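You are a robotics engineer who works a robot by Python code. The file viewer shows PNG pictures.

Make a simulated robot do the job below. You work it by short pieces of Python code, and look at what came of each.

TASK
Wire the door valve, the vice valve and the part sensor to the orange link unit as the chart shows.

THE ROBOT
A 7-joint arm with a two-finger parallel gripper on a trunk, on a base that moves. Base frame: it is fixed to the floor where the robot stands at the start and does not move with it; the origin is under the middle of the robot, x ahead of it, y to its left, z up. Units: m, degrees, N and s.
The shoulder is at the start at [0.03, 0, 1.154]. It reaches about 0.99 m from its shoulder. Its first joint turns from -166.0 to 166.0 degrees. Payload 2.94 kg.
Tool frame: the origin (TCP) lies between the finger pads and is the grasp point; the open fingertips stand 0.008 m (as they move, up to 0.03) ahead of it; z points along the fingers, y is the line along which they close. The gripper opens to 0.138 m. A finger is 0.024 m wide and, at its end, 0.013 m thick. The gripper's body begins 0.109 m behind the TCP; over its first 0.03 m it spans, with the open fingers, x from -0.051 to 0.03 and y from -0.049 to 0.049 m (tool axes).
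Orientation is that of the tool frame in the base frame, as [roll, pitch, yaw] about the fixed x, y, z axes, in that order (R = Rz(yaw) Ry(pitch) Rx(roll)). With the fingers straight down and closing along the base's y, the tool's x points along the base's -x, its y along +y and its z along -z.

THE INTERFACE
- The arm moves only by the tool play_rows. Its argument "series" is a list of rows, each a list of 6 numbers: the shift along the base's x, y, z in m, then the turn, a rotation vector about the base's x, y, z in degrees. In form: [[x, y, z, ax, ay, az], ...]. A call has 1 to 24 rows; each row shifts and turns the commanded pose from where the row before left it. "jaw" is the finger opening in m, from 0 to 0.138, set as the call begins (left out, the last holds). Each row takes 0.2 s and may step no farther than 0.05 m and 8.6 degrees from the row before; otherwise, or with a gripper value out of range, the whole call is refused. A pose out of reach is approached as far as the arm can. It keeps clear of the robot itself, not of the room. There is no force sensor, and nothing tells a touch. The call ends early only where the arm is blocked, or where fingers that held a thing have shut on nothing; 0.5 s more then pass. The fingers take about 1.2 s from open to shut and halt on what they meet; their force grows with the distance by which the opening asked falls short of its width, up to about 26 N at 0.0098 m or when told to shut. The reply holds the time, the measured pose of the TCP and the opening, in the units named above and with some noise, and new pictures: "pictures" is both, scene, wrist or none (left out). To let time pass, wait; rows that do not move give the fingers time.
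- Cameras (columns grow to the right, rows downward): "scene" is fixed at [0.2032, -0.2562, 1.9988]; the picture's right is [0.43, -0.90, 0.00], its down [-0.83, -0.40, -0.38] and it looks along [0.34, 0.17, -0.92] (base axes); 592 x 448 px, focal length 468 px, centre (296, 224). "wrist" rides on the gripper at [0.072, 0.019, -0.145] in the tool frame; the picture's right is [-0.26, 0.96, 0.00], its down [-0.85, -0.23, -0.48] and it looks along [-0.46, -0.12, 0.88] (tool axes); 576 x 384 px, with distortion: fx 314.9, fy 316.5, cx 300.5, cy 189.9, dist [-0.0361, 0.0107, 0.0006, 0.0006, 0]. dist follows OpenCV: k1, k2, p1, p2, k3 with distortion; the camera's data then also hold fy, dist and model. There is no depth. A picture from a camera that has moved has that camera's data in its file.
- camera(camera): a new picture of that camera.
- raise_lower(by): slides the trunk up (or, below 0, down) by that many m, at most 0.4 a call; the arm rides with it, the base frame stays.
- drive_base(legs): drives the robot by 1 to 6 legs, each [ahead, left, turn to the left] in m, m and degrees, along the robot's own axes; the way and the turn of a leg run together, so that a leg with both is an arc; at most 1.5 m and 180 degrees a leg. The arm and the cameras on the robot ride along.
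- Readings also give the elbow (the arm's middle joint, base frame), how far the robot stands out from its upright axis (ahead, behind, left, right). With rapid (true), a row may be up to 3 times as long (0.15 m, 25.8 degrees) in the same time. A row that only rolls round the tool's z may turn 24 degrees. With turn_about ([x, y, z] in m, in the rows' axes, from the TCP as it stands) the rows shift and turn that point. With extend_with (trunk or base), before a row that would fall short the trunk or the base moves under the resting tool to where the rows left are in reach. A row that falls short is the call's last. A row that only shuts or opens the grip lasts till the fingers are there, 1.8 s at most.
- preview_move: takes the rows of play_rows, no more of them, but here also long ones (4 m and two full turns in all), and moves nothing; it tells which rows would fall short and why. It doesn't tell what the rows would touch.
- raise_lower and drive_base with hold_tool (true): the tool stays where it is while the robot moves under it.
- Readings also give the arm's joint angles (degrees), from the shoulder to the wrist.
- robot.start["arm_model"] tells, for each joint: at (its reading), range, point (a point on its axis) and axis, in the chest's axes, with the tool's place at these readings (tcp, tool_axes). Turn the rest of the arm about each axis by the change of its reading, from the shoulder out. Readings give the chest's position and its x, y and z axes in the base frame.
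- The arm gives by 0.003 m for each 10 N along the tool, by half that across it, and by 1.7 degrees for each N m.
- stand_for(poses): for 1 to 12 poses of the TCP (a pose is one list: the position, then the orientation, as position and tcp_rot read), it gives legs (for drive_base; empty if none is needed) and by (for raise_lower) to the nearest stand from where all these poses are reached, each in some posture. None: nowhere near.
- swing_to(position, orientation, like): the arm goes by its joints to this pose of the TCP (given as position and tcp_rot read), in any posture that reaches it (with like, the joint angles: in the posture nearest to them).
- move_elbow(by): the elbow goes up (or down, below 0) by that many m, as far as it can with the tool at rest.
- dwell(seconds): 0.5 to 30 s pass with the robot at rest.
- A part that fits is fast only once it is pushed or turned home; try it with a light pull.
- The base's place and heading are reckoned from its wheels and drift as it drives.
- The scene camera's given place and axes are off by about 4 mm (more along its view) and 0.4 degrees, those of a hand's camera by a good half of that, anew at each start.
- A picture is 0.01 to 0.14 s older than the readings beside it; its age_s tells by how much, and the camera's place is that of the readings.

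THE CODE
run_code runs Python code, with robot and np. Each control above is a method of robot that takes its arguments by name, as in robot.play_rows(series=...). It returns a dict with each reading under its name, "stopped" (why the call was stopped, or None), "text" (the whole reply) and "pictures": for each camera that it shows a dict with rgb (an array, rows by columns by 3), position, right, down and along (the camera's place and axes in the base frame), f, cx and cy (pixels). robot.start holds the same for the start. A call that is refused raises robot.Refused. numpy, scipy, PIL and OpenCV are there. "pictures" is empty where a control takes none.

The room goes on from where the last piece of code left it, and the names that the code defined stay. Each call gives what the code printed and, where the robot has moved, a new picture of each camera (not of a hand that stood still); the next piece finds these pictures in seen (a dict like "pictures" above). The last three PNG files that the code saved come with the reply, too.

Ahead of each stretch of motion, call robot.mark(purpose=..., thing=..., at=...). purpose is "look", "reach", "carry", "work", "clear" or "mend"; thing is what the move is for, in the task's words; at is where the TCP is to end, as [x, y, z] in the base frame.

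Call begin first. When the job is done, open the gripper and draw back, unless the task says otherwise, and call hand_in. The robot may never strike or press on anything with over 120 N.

Request:
begin()

```text
The code runs in /workdir/runs/start0.
time: 0.0
position: [0.1603, -0.2965, 1.2201]
tcp_rot: [-179.9, 0.0, 179.9]
opening: 0.138
joint angles: [6.4, -16.3, -48.2, 108.9, -12.2, 82.3, -51.8]
elbow: [-0.0502, -0.0172, 1.5061]
trunk travel left (down, up): [-0.374, 0.08]
robot x, y, heading: [-0.0004, 0.0018, -0.1]
stands out: [0.283, 0.283, 0.283, 0.39]
chest position: [0.0004, -0.0001, 1.1543]
chest axes: [[1.0, 0.0, 0.0], [0.0, 1.0, 0.0], [0.0, 0.0, 1.0]]
at 0 s; pictures: scene, wrist
```

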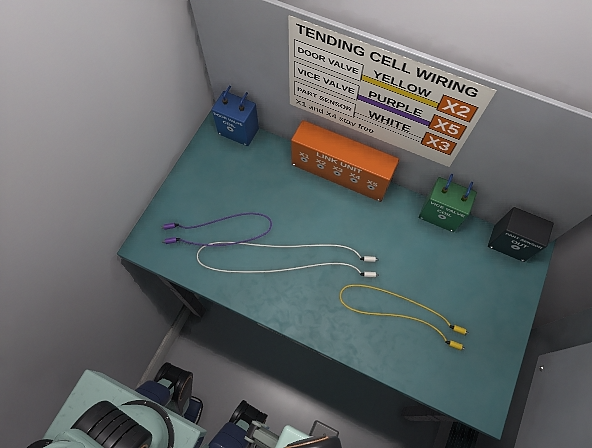

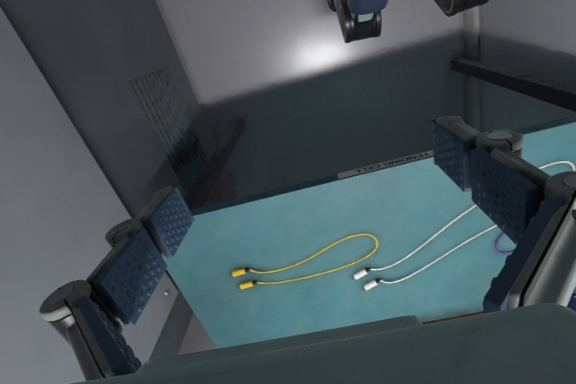

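```python
from PIL import Image
import cv2, json
s=robot.start
for k,v in s.items():
    if k!='pictures': print(k, v)
for n,p in s['pictures'].items():
    print(n,{k:(v if k!='rgb' else v.shape) for k,v in p.items()})
sc=s['pictures']['scene']
im=Image.fromarray(sc['rgb'])
im.resize((592*3,448*3),Image.LANCZOS).save('a.png')
im.crop((200,0,560,280)).resize((360*4,280*4),Image.LANCZOS).save('b.png')
Image.fromarray(s['pictures']['wrist']['rgb']).resize((576*3,384*3),Image.LANCZOS).save('c.png')
```

```text
stopped None
text time: 0.0
position: [0.1603, -0.2965, 1.2201]
tcp_rot: [-179.9, 0.0, 179.9]
opening: 0.138
joint angles: [6.4, -16.3, -48.2, 108.9, -12.2, 82.3, -51.8]
elbow: [-0.0502, -0.0172, 1.5061]
trunk travel left (down, up): [-0.374, 0.08]
robot x, y, heading: [-0.0004, 0.0018, -0.1]
stands out: [0.283, 0.283, 0.283, 0.39]
chest position: [0.0004, -0.0001, 1.1543]
chest axes: [[1.0, 0.0, 0.0], [0.0, 1.0, 0.0], [0.0, 0.0, 1.0]]
time 0.0
position [0.1603, -0.2965, 1.2201]
tcp_rot [-179.9, 0.0, 179.9]
opening 0.138
joint angles [6.4, -16.3, -48.2, 108.9, -12.2, 82.3, -51.8]
elbow [-0.0502, -0.0172, 1.5061]
trunk travel left (down, up) [-0.374, 0.08]
robot x, y, heading [-0.0004, 0.0018, -0.1]
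stands out [0.283, 0.283, 0.283, 0.39]
chest position [0.0004, -0.0001, 1.1543]
chest axes [[1.0, 0.0, 0.0], [0.0, 1.0, 0.0], [0.0, 0.0, 1.0]]
arm_model {'at': [6.42, -16.26, -48.2, 108.86, -12.15, 82.32, -51.8], 'range': [[-164.0, 164.0], [-84.0, 118.0], [-147.0, 147.0], [2.0, 147.0], [-164.0, 164.0], [-115.0, 115.0], [-172.0, 172.0]], 'point': [[0.03, 0.0, -0.14], [0.03, 0.0, 0.0], [-0.0001, 0.0034, 0.1037], [-0.0513, -0.0165, 0.352], [0.0144, -0.1117, 0.3701], [0.1603, -0.2971, 0.3383], [0.1603, -0.2971, 0.2683]], 'axis': [[0.0, 0.0, -1.0], [0.1118, 0.9937, 0.0], [-0.2783, 0.0313, 0.96], [0.7857, 0.5824, 0.2088], [0.6128, -0.7788, -0.1337], [0.7859, 0.6184, 0.0002], [0.0001, 0.0001, -1.0]], 'slides': [False, False, False, False, False, False, False], 'tcp': [0.1603, -0.297, 0.0663], 'tool_axes': [[-1.0, 0.0001, -0.0001], [0.0001, 1.0, 0.0001], [0.0001, 0.0001, -1.0]]}
scene {'position': array([ 0.2032, -0.2562,  1.9988]), 'right': array([ 0.4349, -0.9005,  0.    ]), 'down': array([-0.8322, -0.4019, -0.382 ]), 'along': array([ 0.344 ,  0.1661, -0.9241]), 'f': 467.7, 'cx': 296.0, 'cy': 224.0, 'age_s': 0.077, 'rgb': (448, 592, 3)}
wrist {'position': array([ 0.0886, -0.2769,  1.3656]), 'right': array([0.2618, 0.9651, 0.0016]), 'down': array([ 0.8488, -0.2311,  0.4757]), 'along': array([ 0.4595, -0.1231, -0.8797]), 'f': 314.9, 'cx': 300.5, 'cy': 189.9, 'fy': 316.5, 'dist': array([-0.0361,  0.0107,  0.0006,  0.0006,  0.    ]), 'model': 'radial', 'age_s': 0.02, 'rgb': (384, 576, 3)}
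at 0 s; pictures: a.png, b.png, c.png
```

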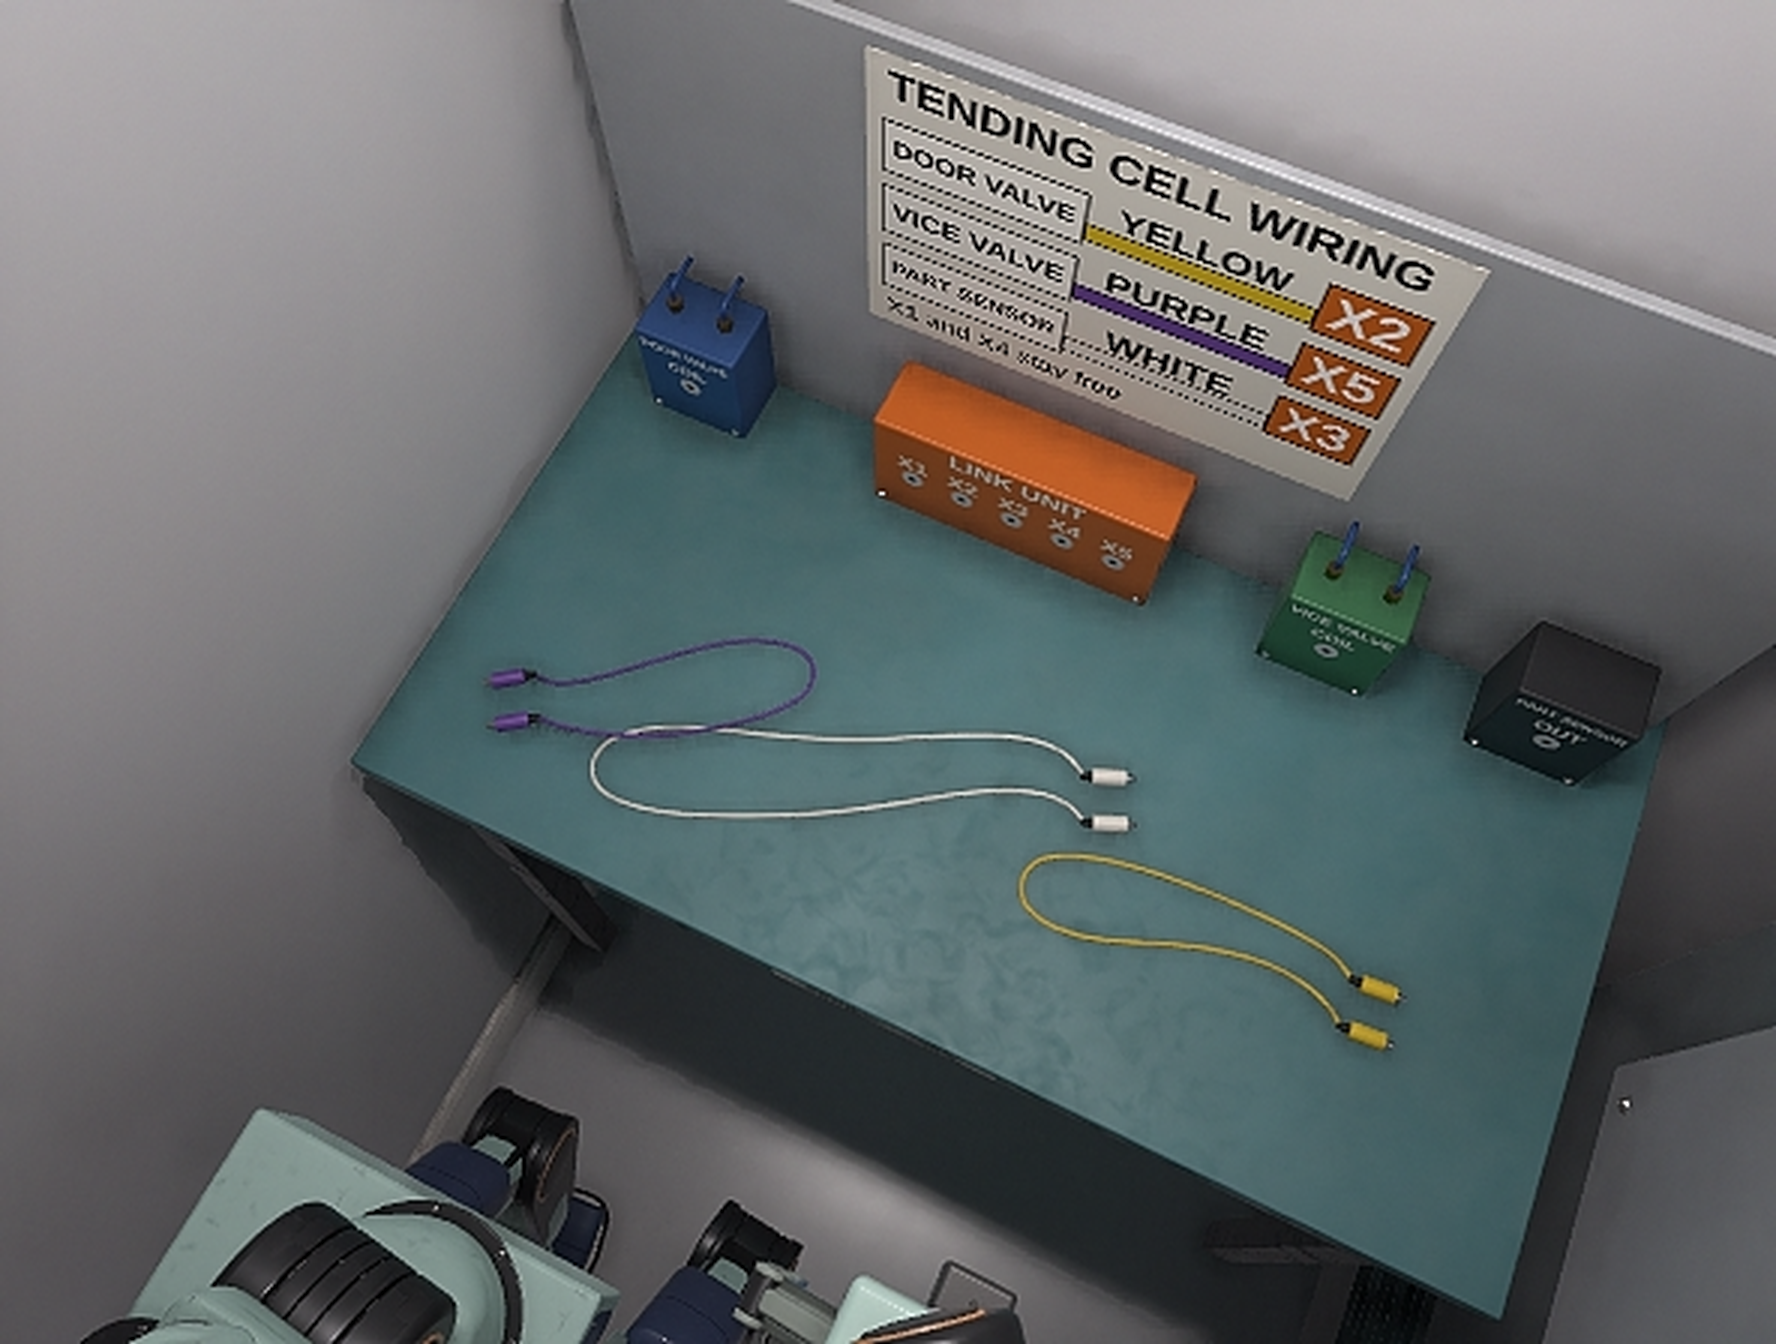

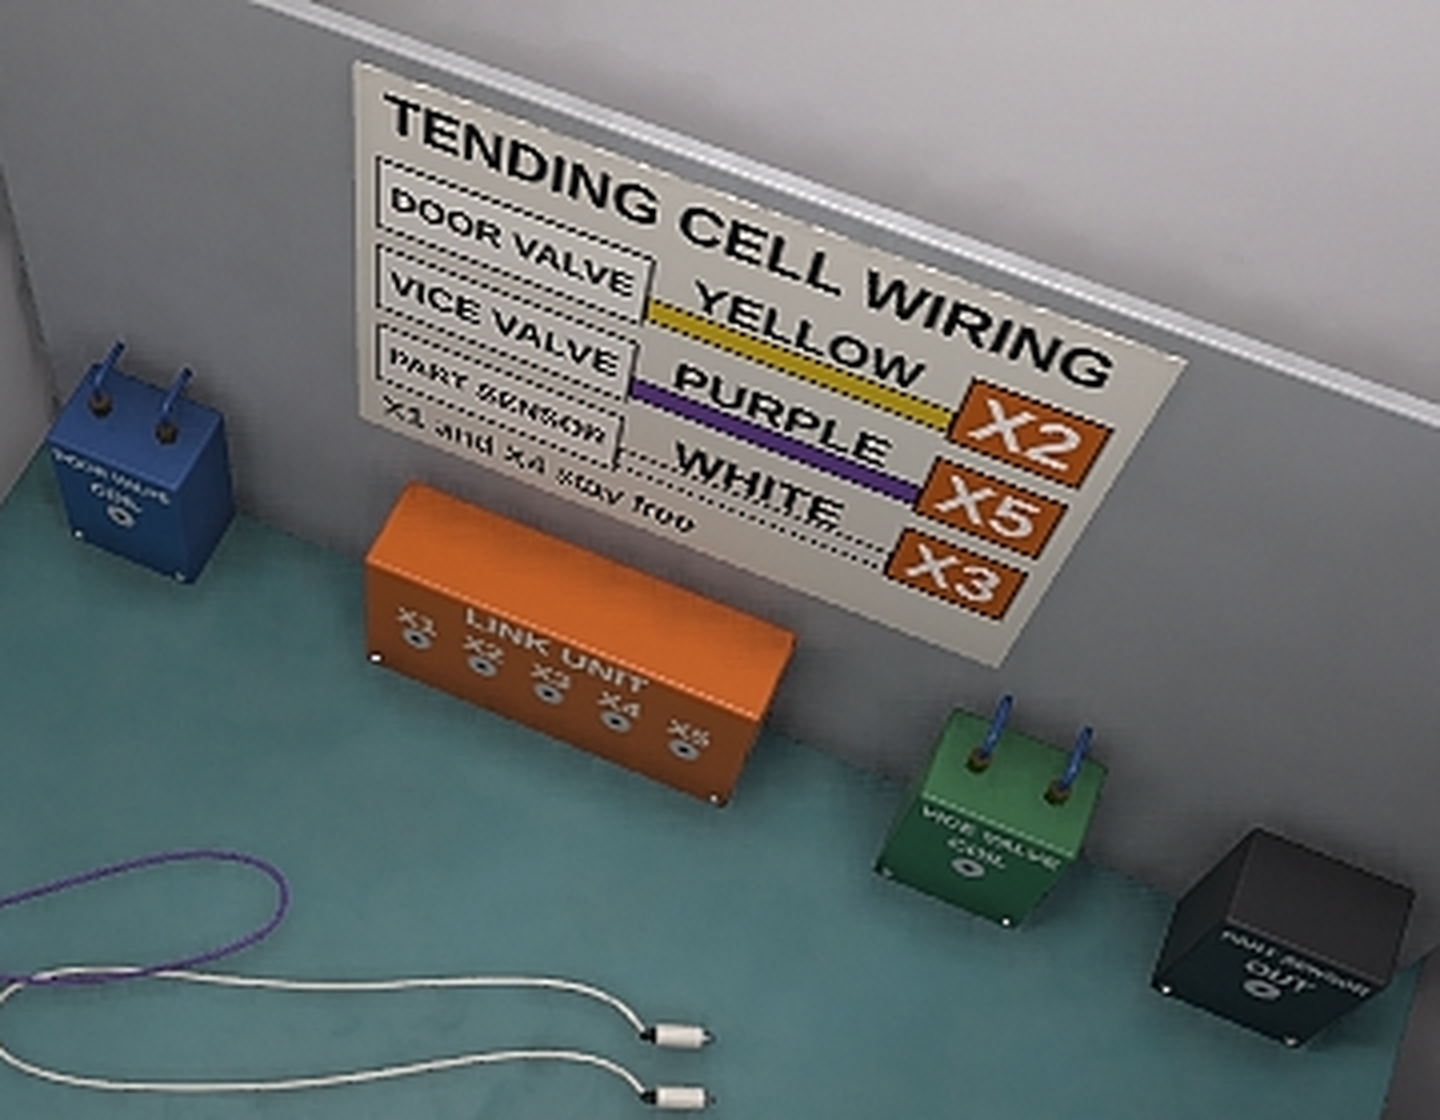

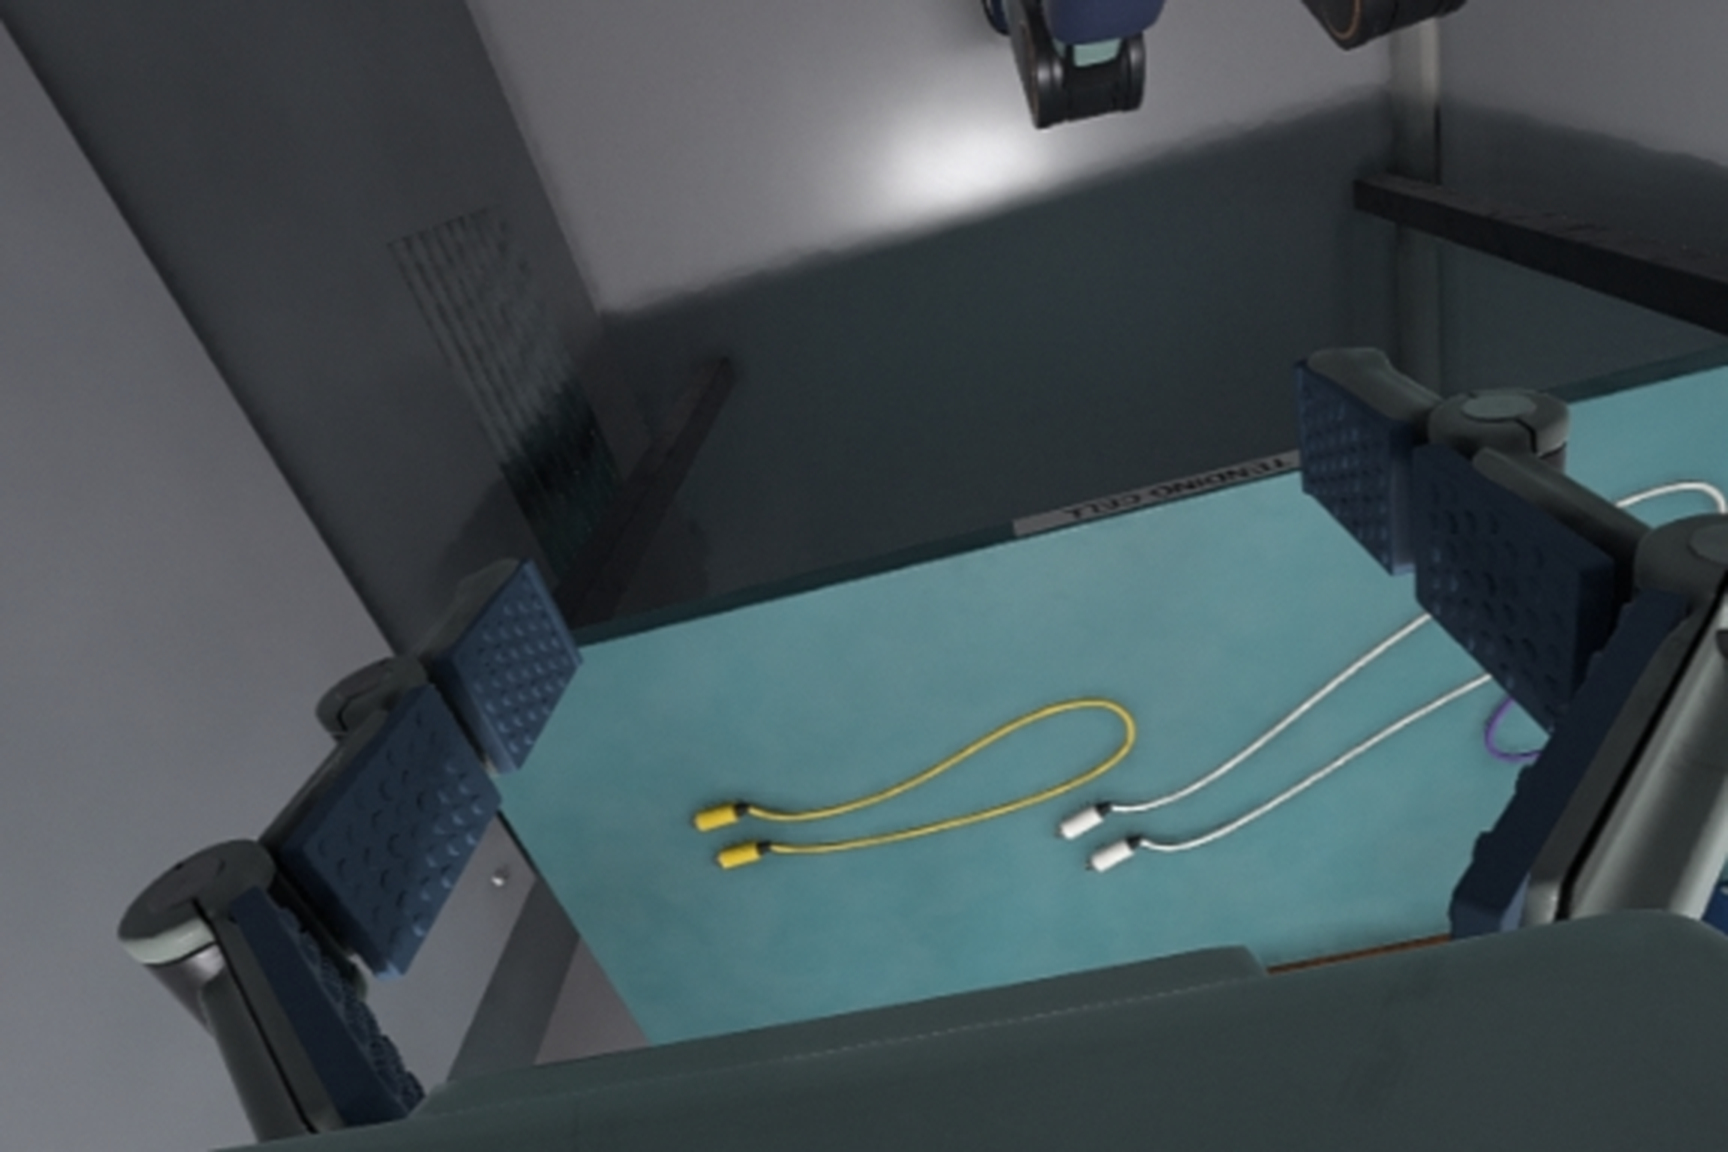

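```python
from scipy.spatial.transform import Rotation as Rot
np.set_printoptions(precision=4,suppress=True,linewidth=160)
def K(p): return np.array([[p['f'],0,p['cx']],[0,p.get('fy',p['f']),p['cy']],[0,0,1.]])
def D(p): return np.array(p.get('dist',np.zeros(5)),float)
def Rc(p):
    M=np.stack([p['right'],p['down'],p['along']],1); u,_,vt=np.linalg.svd(M); return u@vt
def ray(p,uv):
    x=cv2.undistortPoints(np.array([[uv]],float),K(p),D(p))[0,0]
    d=Rc(p)@np.array([x[0],x[1],1.]); return np.array(p['position'],float),d/np.linalg.norm(d)
def proj(p,X):
    X=np.atleast_2d(X); c=(X-p['position'])@Rc(p)
    return cv2.projectPoints(c,np.zeros(3),np.zeros(3),K(p),D(p))[0][:,0].squeeze()
def onplane(p,uv,val,ax=2):
    o,d=ray(p,uv); return o+d*(val-o[ax])/d[ax]
def tri(obs):
    A=np.zeros((3,3));b=np.zeros(3)
    for p,uv in obs:
        o,d=ray(p,uv);M=np.eye(3)-np.outer(d,d);A+=M;b+=M@o
    X=np.linalg.solve(A,b)
    return X,[proj(p,X)-uv for p,uv in obs]
def avg(cam,n=8):
    ps=[robot.camera(camera=cam)['pictures'][cam] for _ in range(n)]
    q=dict(ps[-1]); q['rgb']=np.mean([p['rgb'].astype(float) for p in ps],0).round().astype(np.uint8)
    for k in ('position','right','down','along'): q[k]=np.mean([p[k] for p in ps],0)
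    return q
from PIL import ImageDraw
def zoom(p,box,k,name=None,pts=None,gain=1.0,grid=10):
    x0,y0,x1,y1=[int(v) for v in box]
    a=np.clip(p['rgb'].astype(float)*gain,0,255).astype(np.uint8)
    im=Image.fromarray(a).crop((x0,y0,x1,y1)).resize(((x1-x0)*k,(y1-y0)*k),Image.BICUBIC)
    d=ImageDraw.Draw(im)
    for x in range(-(-x0//grid)*grid,x1,grid):
        X=(x-x0+.5)*k; d.line([X,0,X,8],fill='red'); d.text((X+2,8),str(x),fill='red')
    for y in range(-(-y0//grid)*grid,y1,grid):
        Y=(y-y0+.5)*k; d.line([0,Y,8,Y],fill='red'); d.text((10,Y-5),str(y),fill='red')
    if pts is not None:
        for u,v in np.atleast_2d(pts):
            X=(u-x0+.5)*k;Y=(v-y0+.5)*k; d.ellipse([X-1.5,Y-1.5,X+1.5,Y+1.5],fill='red')
    if name: im.save(name)
    return im
def tile(ims,name,cols=3):
    w=max(i.width for i in ims);h=max(i.height for i in ims);rows=-(-len(ims)//cols)
    T=Image.new('RGB',(w*cols,h*rows))
    for i,m in enumerate(ims): T.paste(m,((i%cols)*w,(i//cols)*h))
    T.save(name)
S0=avg('scene',12);W0=avg('wrist',12)
print(W0['position'],W0['along'])
tile([zoom(S0,(435,315,480,360),12),zoom(S0,(345,245,390,290),12),zoom(S0,(150,210,195,255),12),zoom(W0,(222,255,267,300),12),zoom(W0,(345,255,390,300),12)],'a.png')
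tile([zoom(S0,(205,85,270,150),12,gain=1.4),zoom(S0,(285,125,350,190),12,gain=1.4),zoom(S0,(340,145,405,210),12,gain=1.4),zoom(S0,(415,172,480,237),12,gain=1.4)],'b.png',2)
zoom(S0,(482,200,562,270),12,'c.png',gain=2)
```

```text
[ 0.0886 -0.2769  1.3656] [ 0.4595 -0.1231 -0.8797]
at 0 s; pictures: a.png, b.png, c.png
```

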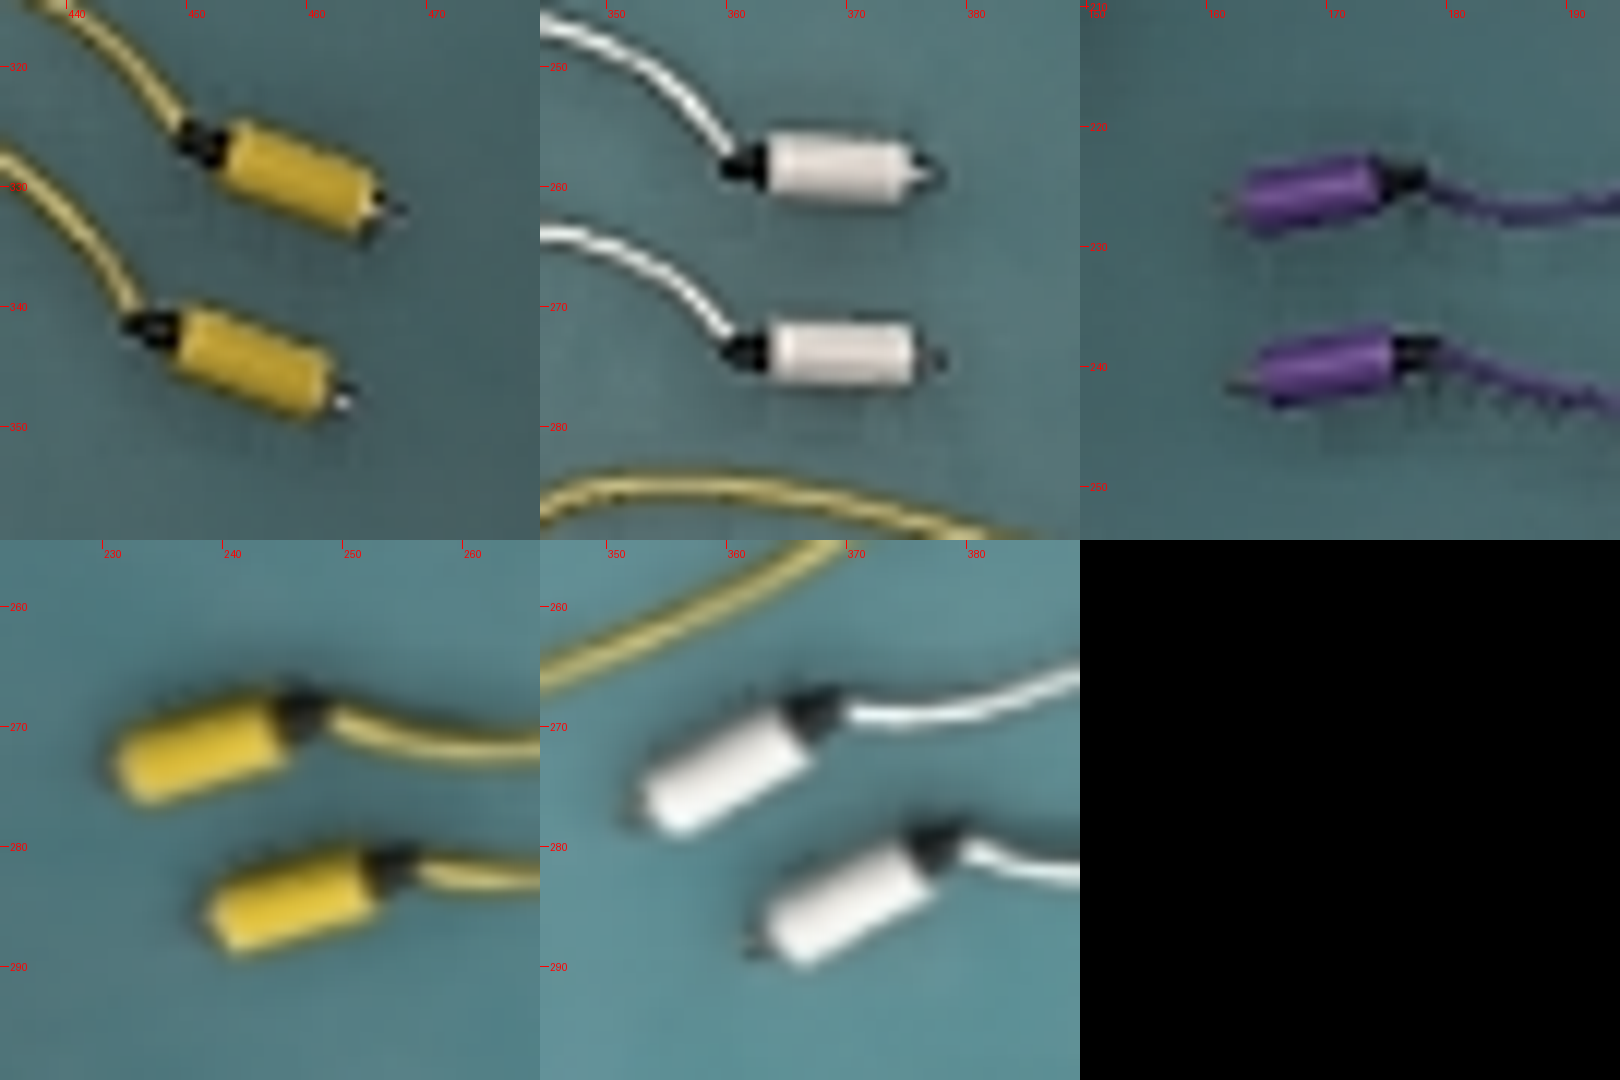

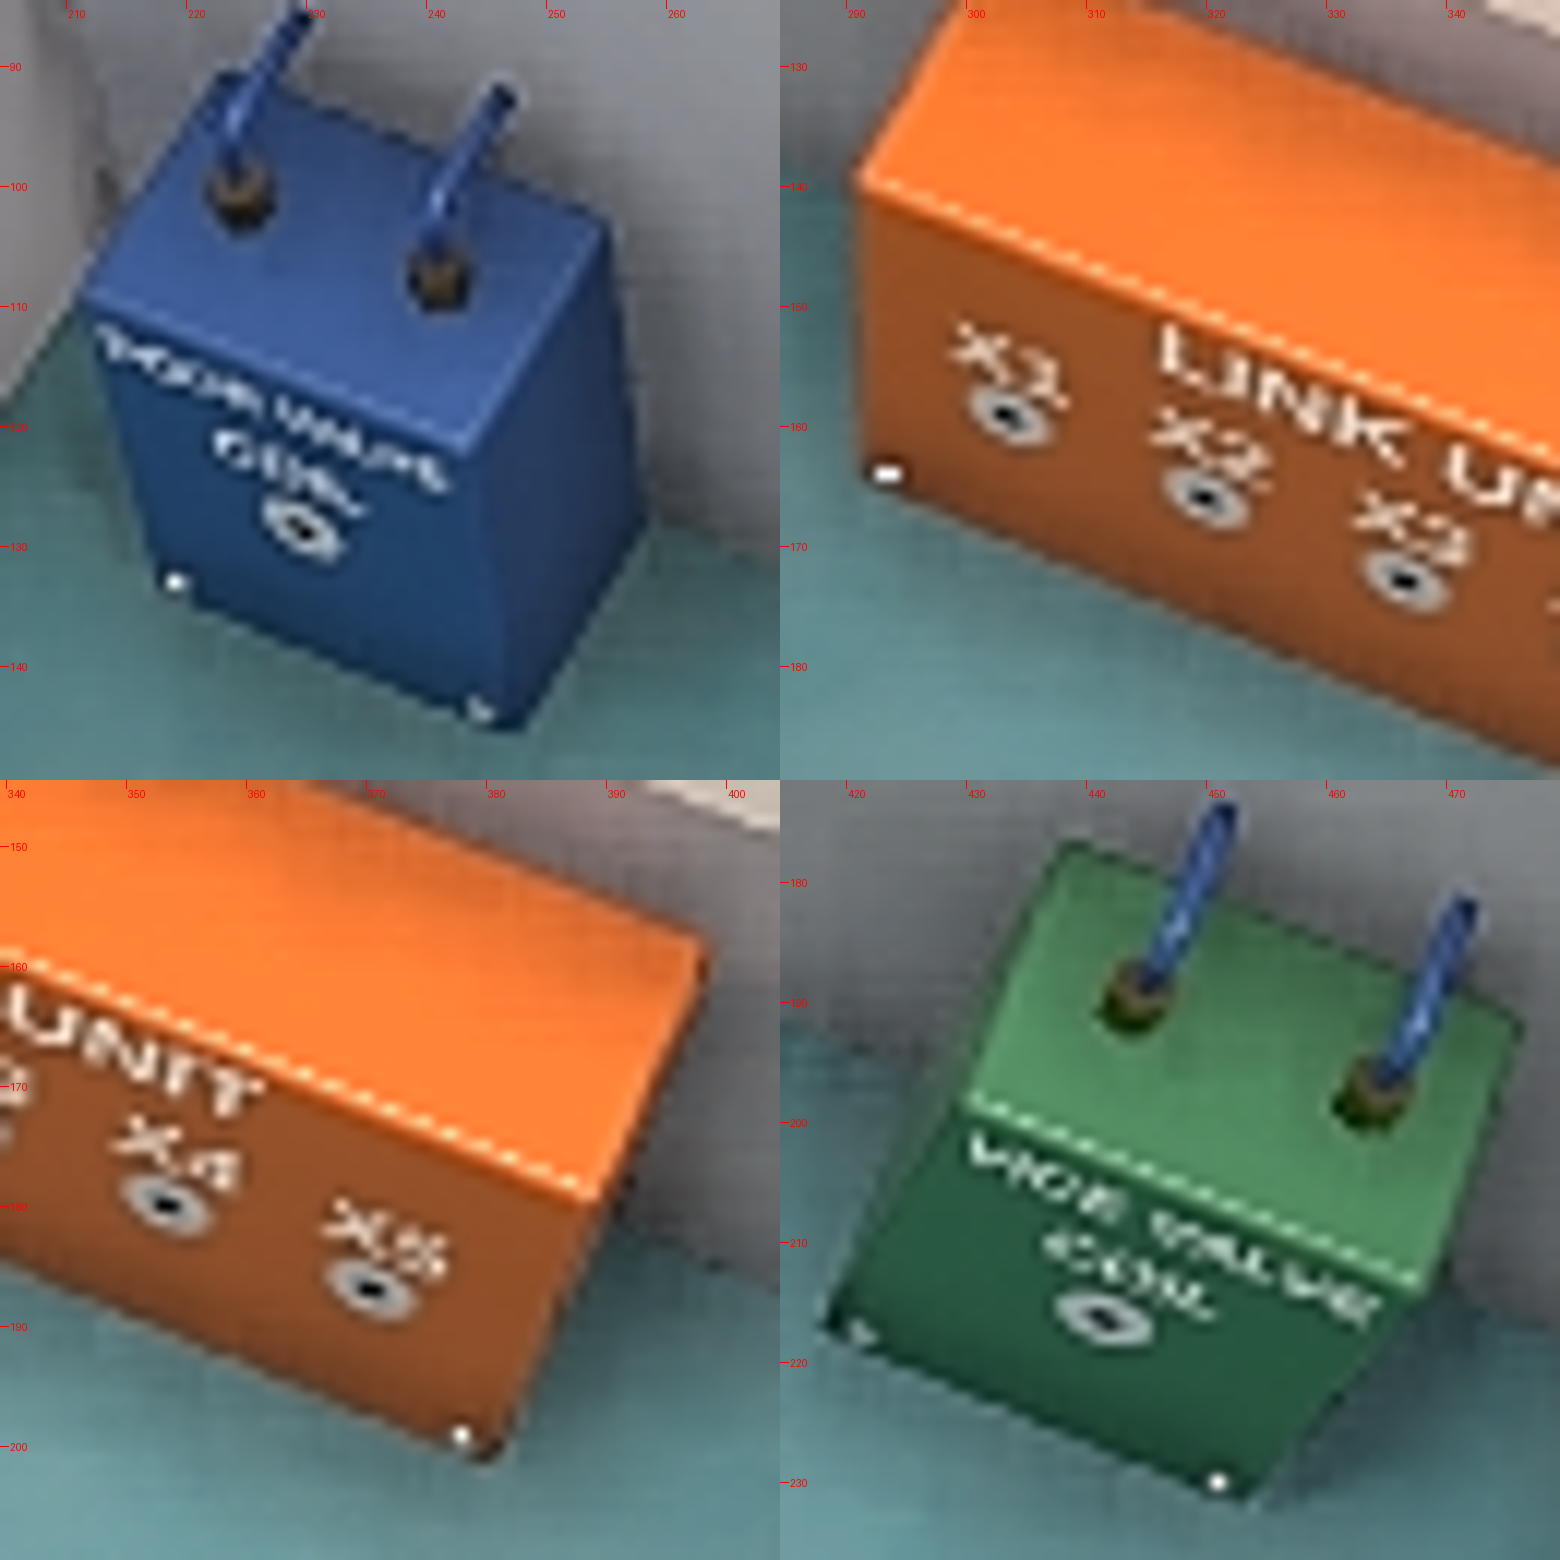

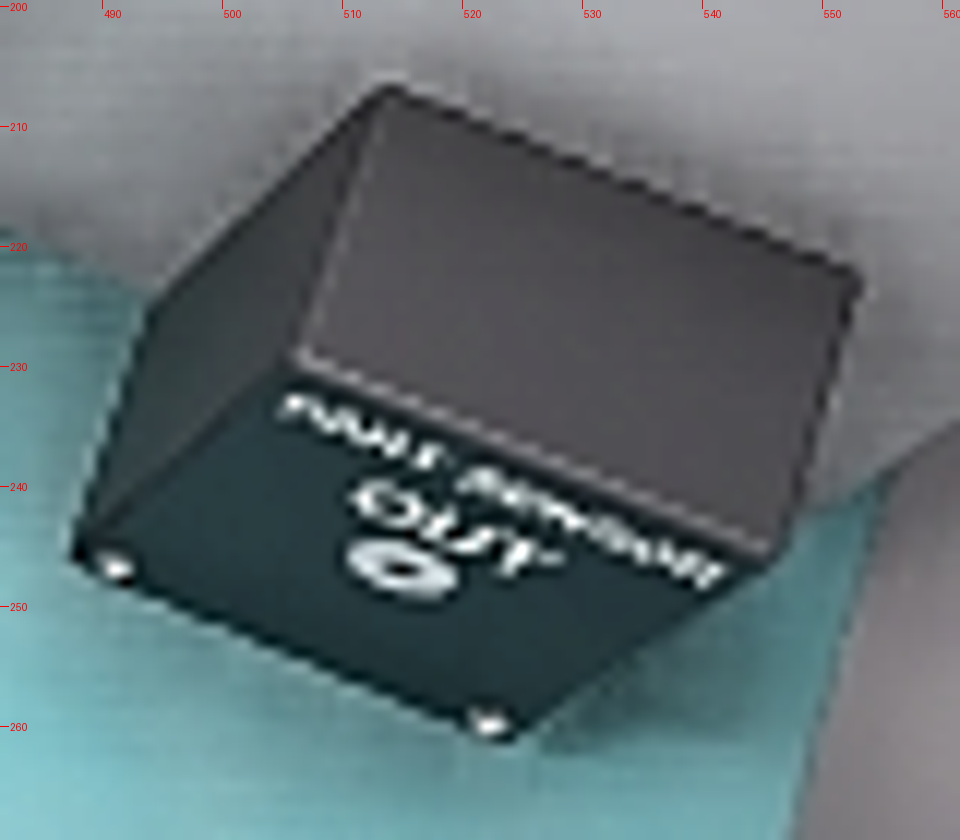

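```python
prs={'Yfar':((459.5,329.3),(245.9,284.6)),'Ynear':((455.7,345),(238.2,272.2)),'Wfar':((369.2,258.4),(370.2,284.7)),'Wnear':((369.8,273.9),(360,273.8))}
for k,(a,b) in prs.items(): print(k,tri([(S0,np.array(a)),(W0,np.array(b))]))
for zt in (0.72,0.75,0.78):
    print(zt)
    for n,uv in dict(cFL=(117.5,254.5),cFR=(500,439),cBR=(555,239),blueL=(217.5,134),blueR=(247.7,145.5),orL=(291.3,165),orR=(381,201.7),grL=(417.7,217.5),grR=(453.7,231.7),bkL=(487,246),bkR=(524.7,261.7)).items():
        print('  ',n,onplane(S0,uv,zt))
```

```text
Yfar (array([ 0.5531, -0.5273,  0.8537]), [array([0.0083, 0.0078]), array([0.0117, 0.0003])])
Ynear (array([ 0.5131, -0.5303,  0.8554]), [array([-0.0499, -0.0499]), array([-0.0731, -0.0037])])
Wfar (array([ 0.6247, -0.2616,  0.8549]), [array([0.0553, 0.0212]), array([ 0.0662, -0.017 ])])
Wnear (array([ 0.5871, -0.2783,  0.8548]), [array([-0.0945, -0.039 ]), array([-0.1152,  0.0284])])
0.72
   cFL [0.37   0.3954 0.72  ]
   cFR [ 0.3789 -0.7346  0.72  ]
   cBR [ 0.9654 -0.7279  0.72  ]
   blueL [0.8514 0.337  0.72  ]
   blueR [0.8556 0.2294 0.72  ]
   orL [0.8523 0.0735 0.72  ]
   orR [ 0.8564 -0.2257  0.72  ]
   grL [ 0.8555 -0.3433  0.72  ]
   grR [ 0.8587 -0.4543  0.72  ]
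   bkL [ 0.8581 -0.5555  0.72  ]
   bkR [ 0.8588 -0.6668  0.72  ]
0.75
   cFL [0.366  0.3801 0.75  ]
   cFR [ 0.3748 -0.7234  0.75  ]
   cBR [ 0.9475 -0.7169  0.75  ]
   blueL [0.8362 0.3231 0.75  ]
   blueR [0.8403 0.218  0.75  ]
   orL [0.837  0.0658 0.75  ]
   orR [ 0.841  -0.2264  0.75  ]
   grL [ 0.8402 -0.3413  0.75  ]
   grR [ 0.8433 -0.4496  0.75  ]
   bkL [ 0.8427 -0.5485  0.75  ]
   bkR [ 0.8434 -0.6572  0.75  ]
0.78
   cFL [0.3621 0.3648 0.78  ]
   cFR [ 0.3707 -0.7121  0.78  ]
   cBR [ 0.9297 -0.7058  0.78  ]
   blueL [0.8209 0.3092 0.78  ]
   blueR [0.825  0.2066 0.78  ]
   orL [0.8218 0.0581 0.78  ]
   orR [ 0.8257 -0.2271  0.78  ]
   grL [ 0.8249 -0.3393  0.78  ]
   grR [ 0.8279 -0.445   0.78  ]
   bkL [ 0.8273 -0.5415  0.78  ]
   bkR [ 0.828  -0.6475  0.78  ]
at 0 s; pictures: none, as the robot has not moved
```

```python
zt=0.847
for n,uv in dict(cFL=(117.5,254.5),cFR=(500,439),cBR=(555,239),blueL=(217.5,134),blueR=(247.7,145.5),orL=(291.3,165),orR=(381,201.7),grL=(417.7,217.5),grR=(453.7,231.7),bkL=(487,246),bkR=(524.7,261.7)).items():
    print('  ',n,onplane(S0,uv,zt))
socS=dict(door=(229.7,128.5),X1=(303.7,159.1),X2=(320,165.9),X3=(336.6,172.8),X4=(353.4,179.8),X5=(370.4,186.8),vice=(441.5,216.4),part=(515,246.9))
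for k,uv in socS.items(): print(k,onplane(S0,uv,0.790,0))
for n,uv in dict(bTL=(211.5,108.5),bTR=(243.5,122),oTL=(291,139.5),oTR=(389,179.5),gTL=(429.5,198),gTR=(468,214),kTL=(506,229),kTR=(546,246)).items(): print(n,onplane(S0,uv,0.79,0))
pl=dict(Yfar=((453.7,327.3),(465.3,331.3)),Ynear=((450,342.9),(461.3,347)),Wfar=((363.5,258.2),(375,258.8)),Wnear=((364,273.7),(375.6,274.1)),Pfar=((174.2,224.8),(163,226.8)),Pnear=((175.4,239),(164,241.2)))
for k,(a,b) in pl.items():
    A=onplane(S0,a,.855);B=onplane(S0,b,.855);d=B-A;print(k,(A+B)/2,np.linalg.norm(d),np.degrees(np.arctan2(d[1],d[0])))
def top(p,z,name,xr=(0.25,0.95),yr=(-0.8,0.45),s=1200):
    xs=np.arange(xr[1],xr[0],-1/s);ys=np.arange(yr[1],yr[0],-1/s)
    X,Y=np.meshgrid(xs,ys,indexing='ij');P=np.stack([X,Y,np.full_like(X,z)],-1).reshape(-1,3)
    uv=fproj(p,P).reshape(len(xs),len(ys),2).astype(np.float32)
    im=Image.fromarray(cv2.remap(p['rgb'],uv[...,0],uv[...,1],cv2.INTER_CUBIC));d=ImageDraw.Draw(im)
    g=0.1 if xr[1]-xr[0]>0.3 else 0.01
    for x in np.arange(np.ceil(xr[0]/g)*g,xr[1],g): d.line([0,(xr[1]-x)*s,10,(xr[1]-x)*s],fill='red');d.text((12,(xr[1]-x)*s-5),'%.2f'%x,fill='red')
    for y in np.arange(np.ceil(yr[0]/g)*g,yr[1],g): d.line([(yr[1]-y)*s,0,(yr[1]-y)*s,10],fill='red');d.text(((yr[1]-y)*s,12),'%.2f'%y,fill='red')
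    if name: im.save(name)
    return im
def fproj(p,X):
    c=(np.atleast_2d(X)-p['position'])@Rc(p);x=c[:,0]/c[:,2];y=c[:,1]/c[:,2];k1,k2,p1,p2,k3=D(p);r=x*x+y*y
    f=1+k1*r+k2*r*r+k3*r**3
    xd=x*f+2*p1*x*y+p2*(r+2*x*x);yd=y*f+p1*(r+2*y*y)+2*p2*x*y
    return np.stack([p['f']*xd+p['cx'],p.get('fy',p['f'])*yd+p['cy']],1)
top(S0,.85,'a.png')
def clen(pts):
    P=np.array([onplane(S0,(u/3,v/3),.85) for u,v in pts]);return np.linalg.norm(np.diff(P,axis=0),axis=1).sum()
print('Y',clen([(1350,978),(1300,935),(1200,890),(1120,862),(1060,855),(1025,872),(1022,900),(1060,930),(1120,942),(1200,948),(1280,968),(1320,995),(1340,1025)]))
print('W',clen([(1083,775),(1050,745),(1000,735),(850,740),(680,727),(620,738),(593,770),(610,800),(700,816),(850,808),(1000,790),(1050,797),(1085,822)]))
print('P',clen([(537,677),(580,682),(680,655),(760,640),(805,652),(815,680),(780,712),(700,732),(620,735),(540,718)]))
```

```text
cFL [0.3534 0.3307 0.847 ]
   cFR [ 0.3615 -0.6871  0.847 ]
   cBR [ 0.8897 -0.6811  0.847 ]
   blueL [0.787  0.2781 0.847 ]
   blueR [0.7908 0.1812 0.847 ]
   orL [0.7878 0.0408 0.847 ]
   orR [ 0.7915 -0.2287  0.847 ]
   grL [ 0.7908 -0.3347  0.847 ]
   grR [ 0.7936 -0.4346  0.847 ]
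   bkL [ 0.793  -0.5258  0.847 ]
   bkR [ 0.7937 -0.626   0.847 ]
door [0.79   0.2314 0.901 ]
X1 [0.79   0.0042 0.9033]
X2 [ 0.79   -0.044   0.9035]
X3 [ 0.79   -0.0925  0.9038]
X4 [ 0.79   -0.1408  0.9041]
X5 [ 0.79   -0.1891  0.9047]
vice [ 0.79   -0.3842  0.9058]
part [ 0.79   -0.5748  0.9073]
bTL [0.79   0.2772 0.9648]
bTR [0.79   0.1806 0.9637]
oTL [0.79   0.0414 0.9741]
oTR [ 0.79   -0.2271  0.9766]
gTL [ 0.79   -0.3344  0.9688]
gTR [ 0.79   -0.4322  0.9686]
kTL [ 0.79   -0.5245  0.9718]
kTR [ 0.79   -0.6211  0.9699]
Yfar [ 0.5527 -0.527   0.855 ] 0.028466155029588006 -83.90231126970467
Ynear [ 0.5132 -0.5303  0.855 ] 0.02749000632304453 -84.62194865811914
Wfar [ 0.6244 -0.2617  0.855 ] 0.029479553878701464 -67.36816539546516
Wnear [ 0.5871 -0.2785  0.855 ] 0.029355875232639047 -66.27317644214813
Pfar [0.478  0.2503 0.855 ] 0.029553713376296677 126.91549887312027
Pnear [0.4447 0.2264 0.855 ] 0.029749639936736273 127.65743254076735
Y 0.6001145918358151
W 0.897203051806018
P 0.5288187933799945
at 0 s; pictures: a.png
```

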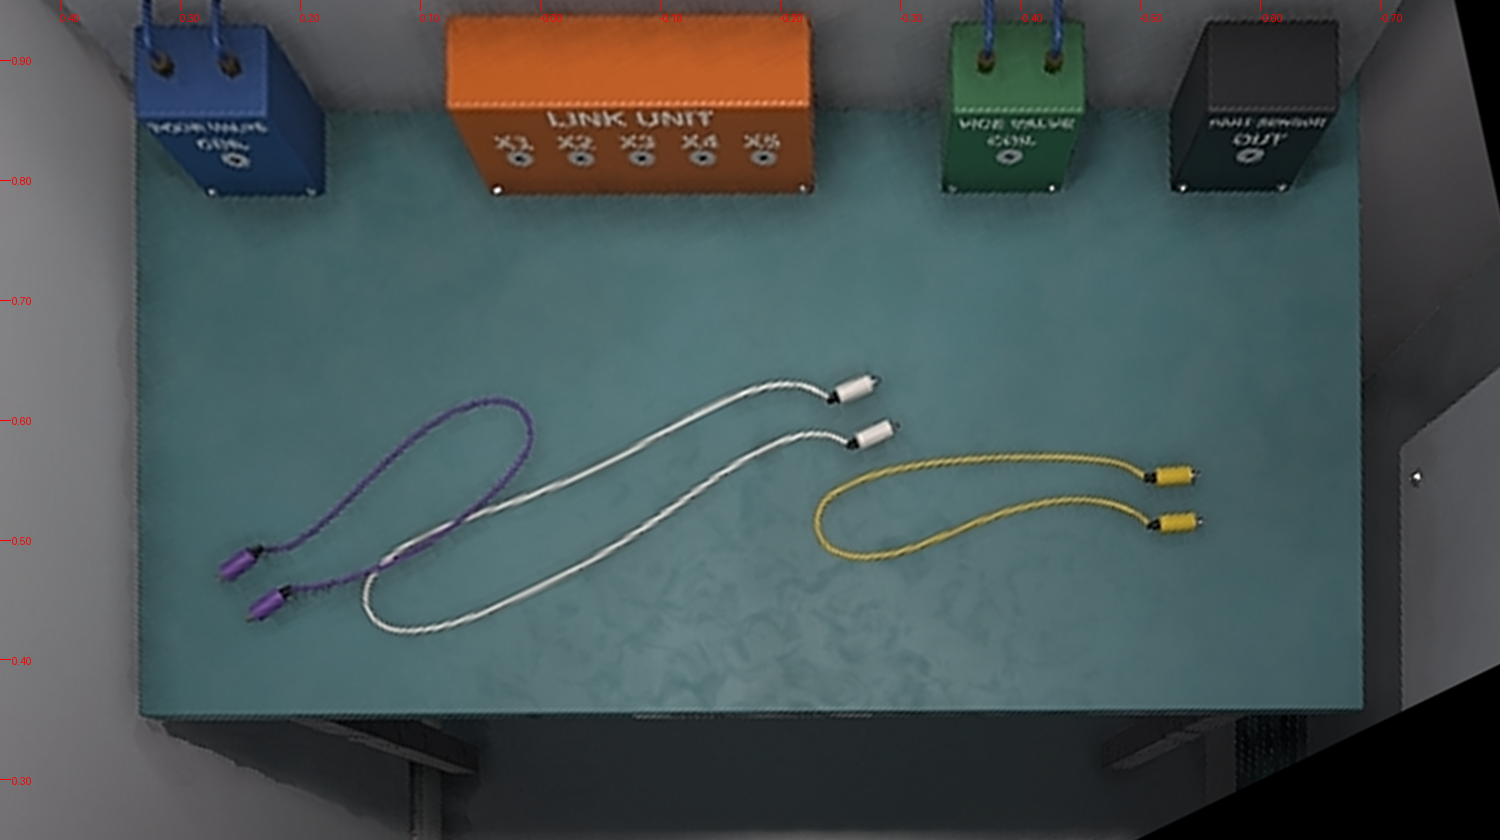

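```python
print('cab screw',tri([(S0,np.array([541.3,367.8])),(W0,np.array([166,292.5]))]))
print('cab floor',onplane(W0,(200,104),0),onplane(W0,(157,0),0))
print('wall floor',onplane(S0,(150,378),0),onplane(S0,(180,332),0),onplane(W0,(463,20),0))
for z in (0.95,1.0): print('chest',onplane(S0,(86.5,369),z),onplane(S0,(205.5,433),z))
for z in (0.1,0.2): print('wheel',onplane(S0,(178,367),z),onplane(S0,(255,405),z))
print('panel top',onplane(S0,(400,43),0.86,0))
def Rtool(yaw,tilt):
    # yaw: direction the plug points; tilt: fingers lean toward that direction
    R0=np.diag([-1.,1,-1])
    return Rot.from_euler('z',yaw,degrees=True).as_matrix()@Rot.from_euler('y',-tilt,degrees=True).as_matrix()@R0
def eul(R): return Rot.from_matrix(R).as_euler('xyz',degrees=True)
print(Rtool(0,20))
for tilt in (15,20,25):
    poses=[]
    for P,yaw in [((.772,.231,.904),0),((.772,-.044,.904),0),((.772,-.575,.904),0),((.553,-.527,.855),-84),((.445,.226,.855),127),((.478,.25,.855),127),((.587,-.278,.855),-66)]:
        R=Rtool(yaw,tilt);poses.append([float(v) for v in list(np.array(P)-0.025*R[:,2])+list(eul(R))])
    r=robot.stand_for(poses=poses);print(tilt,r['text'] if isinstance(r,dict) else r)
zoom(S0,(20,330,370,448),5,'a.png',gain=1.5,grid=50)
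```

```text
cab screw (array([ 0.5627, -0.7444,  0.8151]), [array([-0.0533, -0.0714]), array([-0.0806, -0.0142])])
cab floor [ 0.2823 -0.7773  0.    ] [-0.1231 -0.7786  0.    ]
wall floor [0.078  0.3433 0.    ] [0.29   0.3295 0.    ] [0.248  0.3342 0.    ]
chest [0.0938 0.1913 0.95  ] [ 0.0959 -0.1022  0.95  ]
chest [0.099 0.17  1.   ] [ 0.101  -0.1095  1.    ]
wheel [0.1664 0.2371 0.1   ] [ 0.1745 -0.0976  0.1   ]
wheel [0.1684 0.2111 0.2   ] [ 0.1761 -0.106   0.2   ]
panel top [ 0.86   -0.1516  1.3303]
[[-0.9397  0.      0.342 ]
 [ 0.      1.      0.    ]
 [-0.342   0.     -0.9397]]
15 legs: [[0.225, -0.15, 0.0]]
by: 0.0
20 legs: [[0.225, -0.15, 0.0]]
by: 0.0
25 legs: [[0.225, -0.15, 0.0]]
by: 0.0
at 0 s; pictures: scene, wrist, a.png
```

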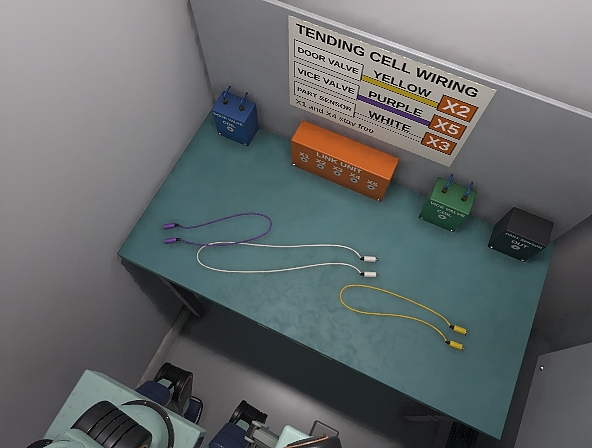

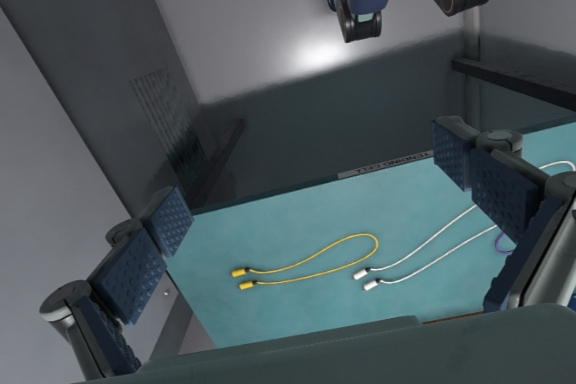

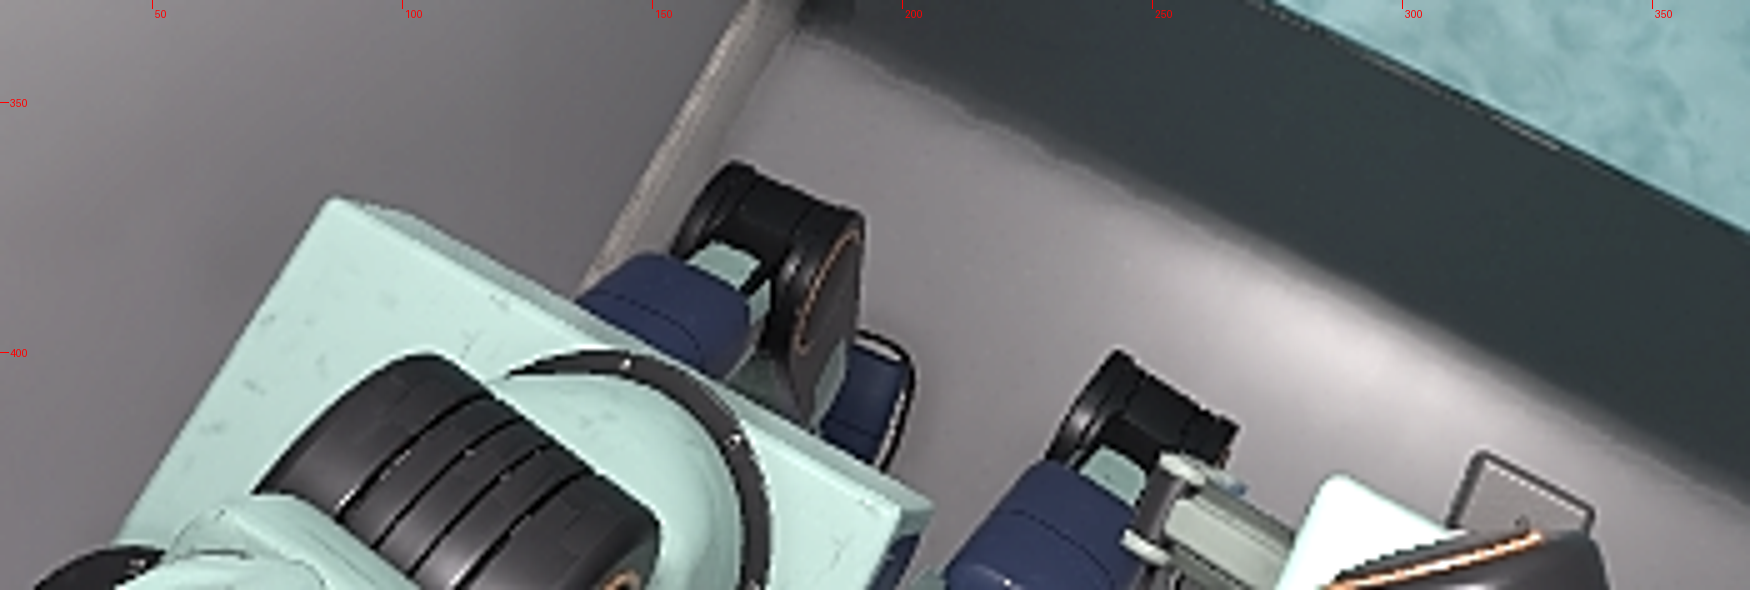

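```python
robot.mark(purpose="reach",thing="yellow cable's first plug",at=[0.32,-0.467,1.22])
r=robot.drive_base(legs=[[0.16,-0.17,0]])
print(r['text'])
```

```text
time: 3.0
position: [0.3173, -0.4658, 1.2197]
tcp_rot: [-179.9, 0.0, 179.7]
opening: 0.138
joint angles: [-4.4, -20.5, -54.4, 108.9, -16.7, 83.7, -46.4]
elbow: [0.0827, -0.2055, 1.4986]
trunk travel left (down, up): [-0.374, 0.079]
robot x, y, heading: [0.1608, -0.1685, -0.3]
stands out: [0.283, 0.283, 0.283, 0.39]
chest position: [0.1589, -0.1681, 1.1541]
chest axes: [[1.0, -0.0054, 0.0002], [0.0054, 1.0, -0.0003], [-0.0002, 0.0003, 1.0]]
at 3 s; pictures: scene, wrist
```

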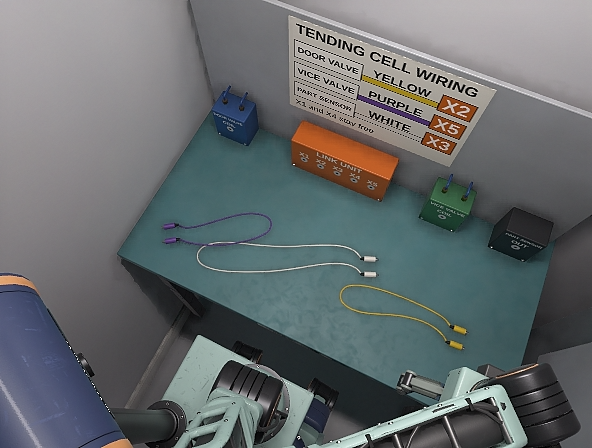

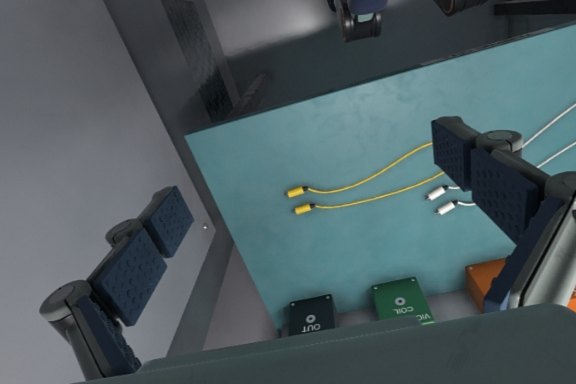

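```python
for i in range(3):
    r=robot.camera(camera='wrist');p=r['pictures']['wrist'];print({k:v for k,v in r.items() if k not in('pictures','text')},p['position'],p['along'],p['rgb'][100,100:103].ravel())
W1=avg('wrist',8)
tile([zoom(W1,(275,178,325,228),12),zoom(W1,(418,175,468,225),12),zoom(W1,(285,285,335,335),12,gain=1.5),zoom(W1,(370,272,420,322),12,gain=1.5)],'a.png',2)
```

```text
{'stopped': None, 'taken': ''} [ 0.2468 -0.4467  1.3656] [ 0.4585 -0.1271 -0.8795] [91 94 99 91 94 99 92 94 99]
{'stopped': None, 'taken': ''} [ 0.2468 -0.4467  1.3656] [ 0.4585 -0.1271 -0.8795] [ 99 102 108  98 101 107  99 102 108]
{'stopped': None, 'taken': ''} [ 0.2468 -0.4467  1.3656] [ 0.4585 -0.1271 -0.8795] [87 89 94 88 90 96 87 89 94]
at 3 s; pictures: a.png
```

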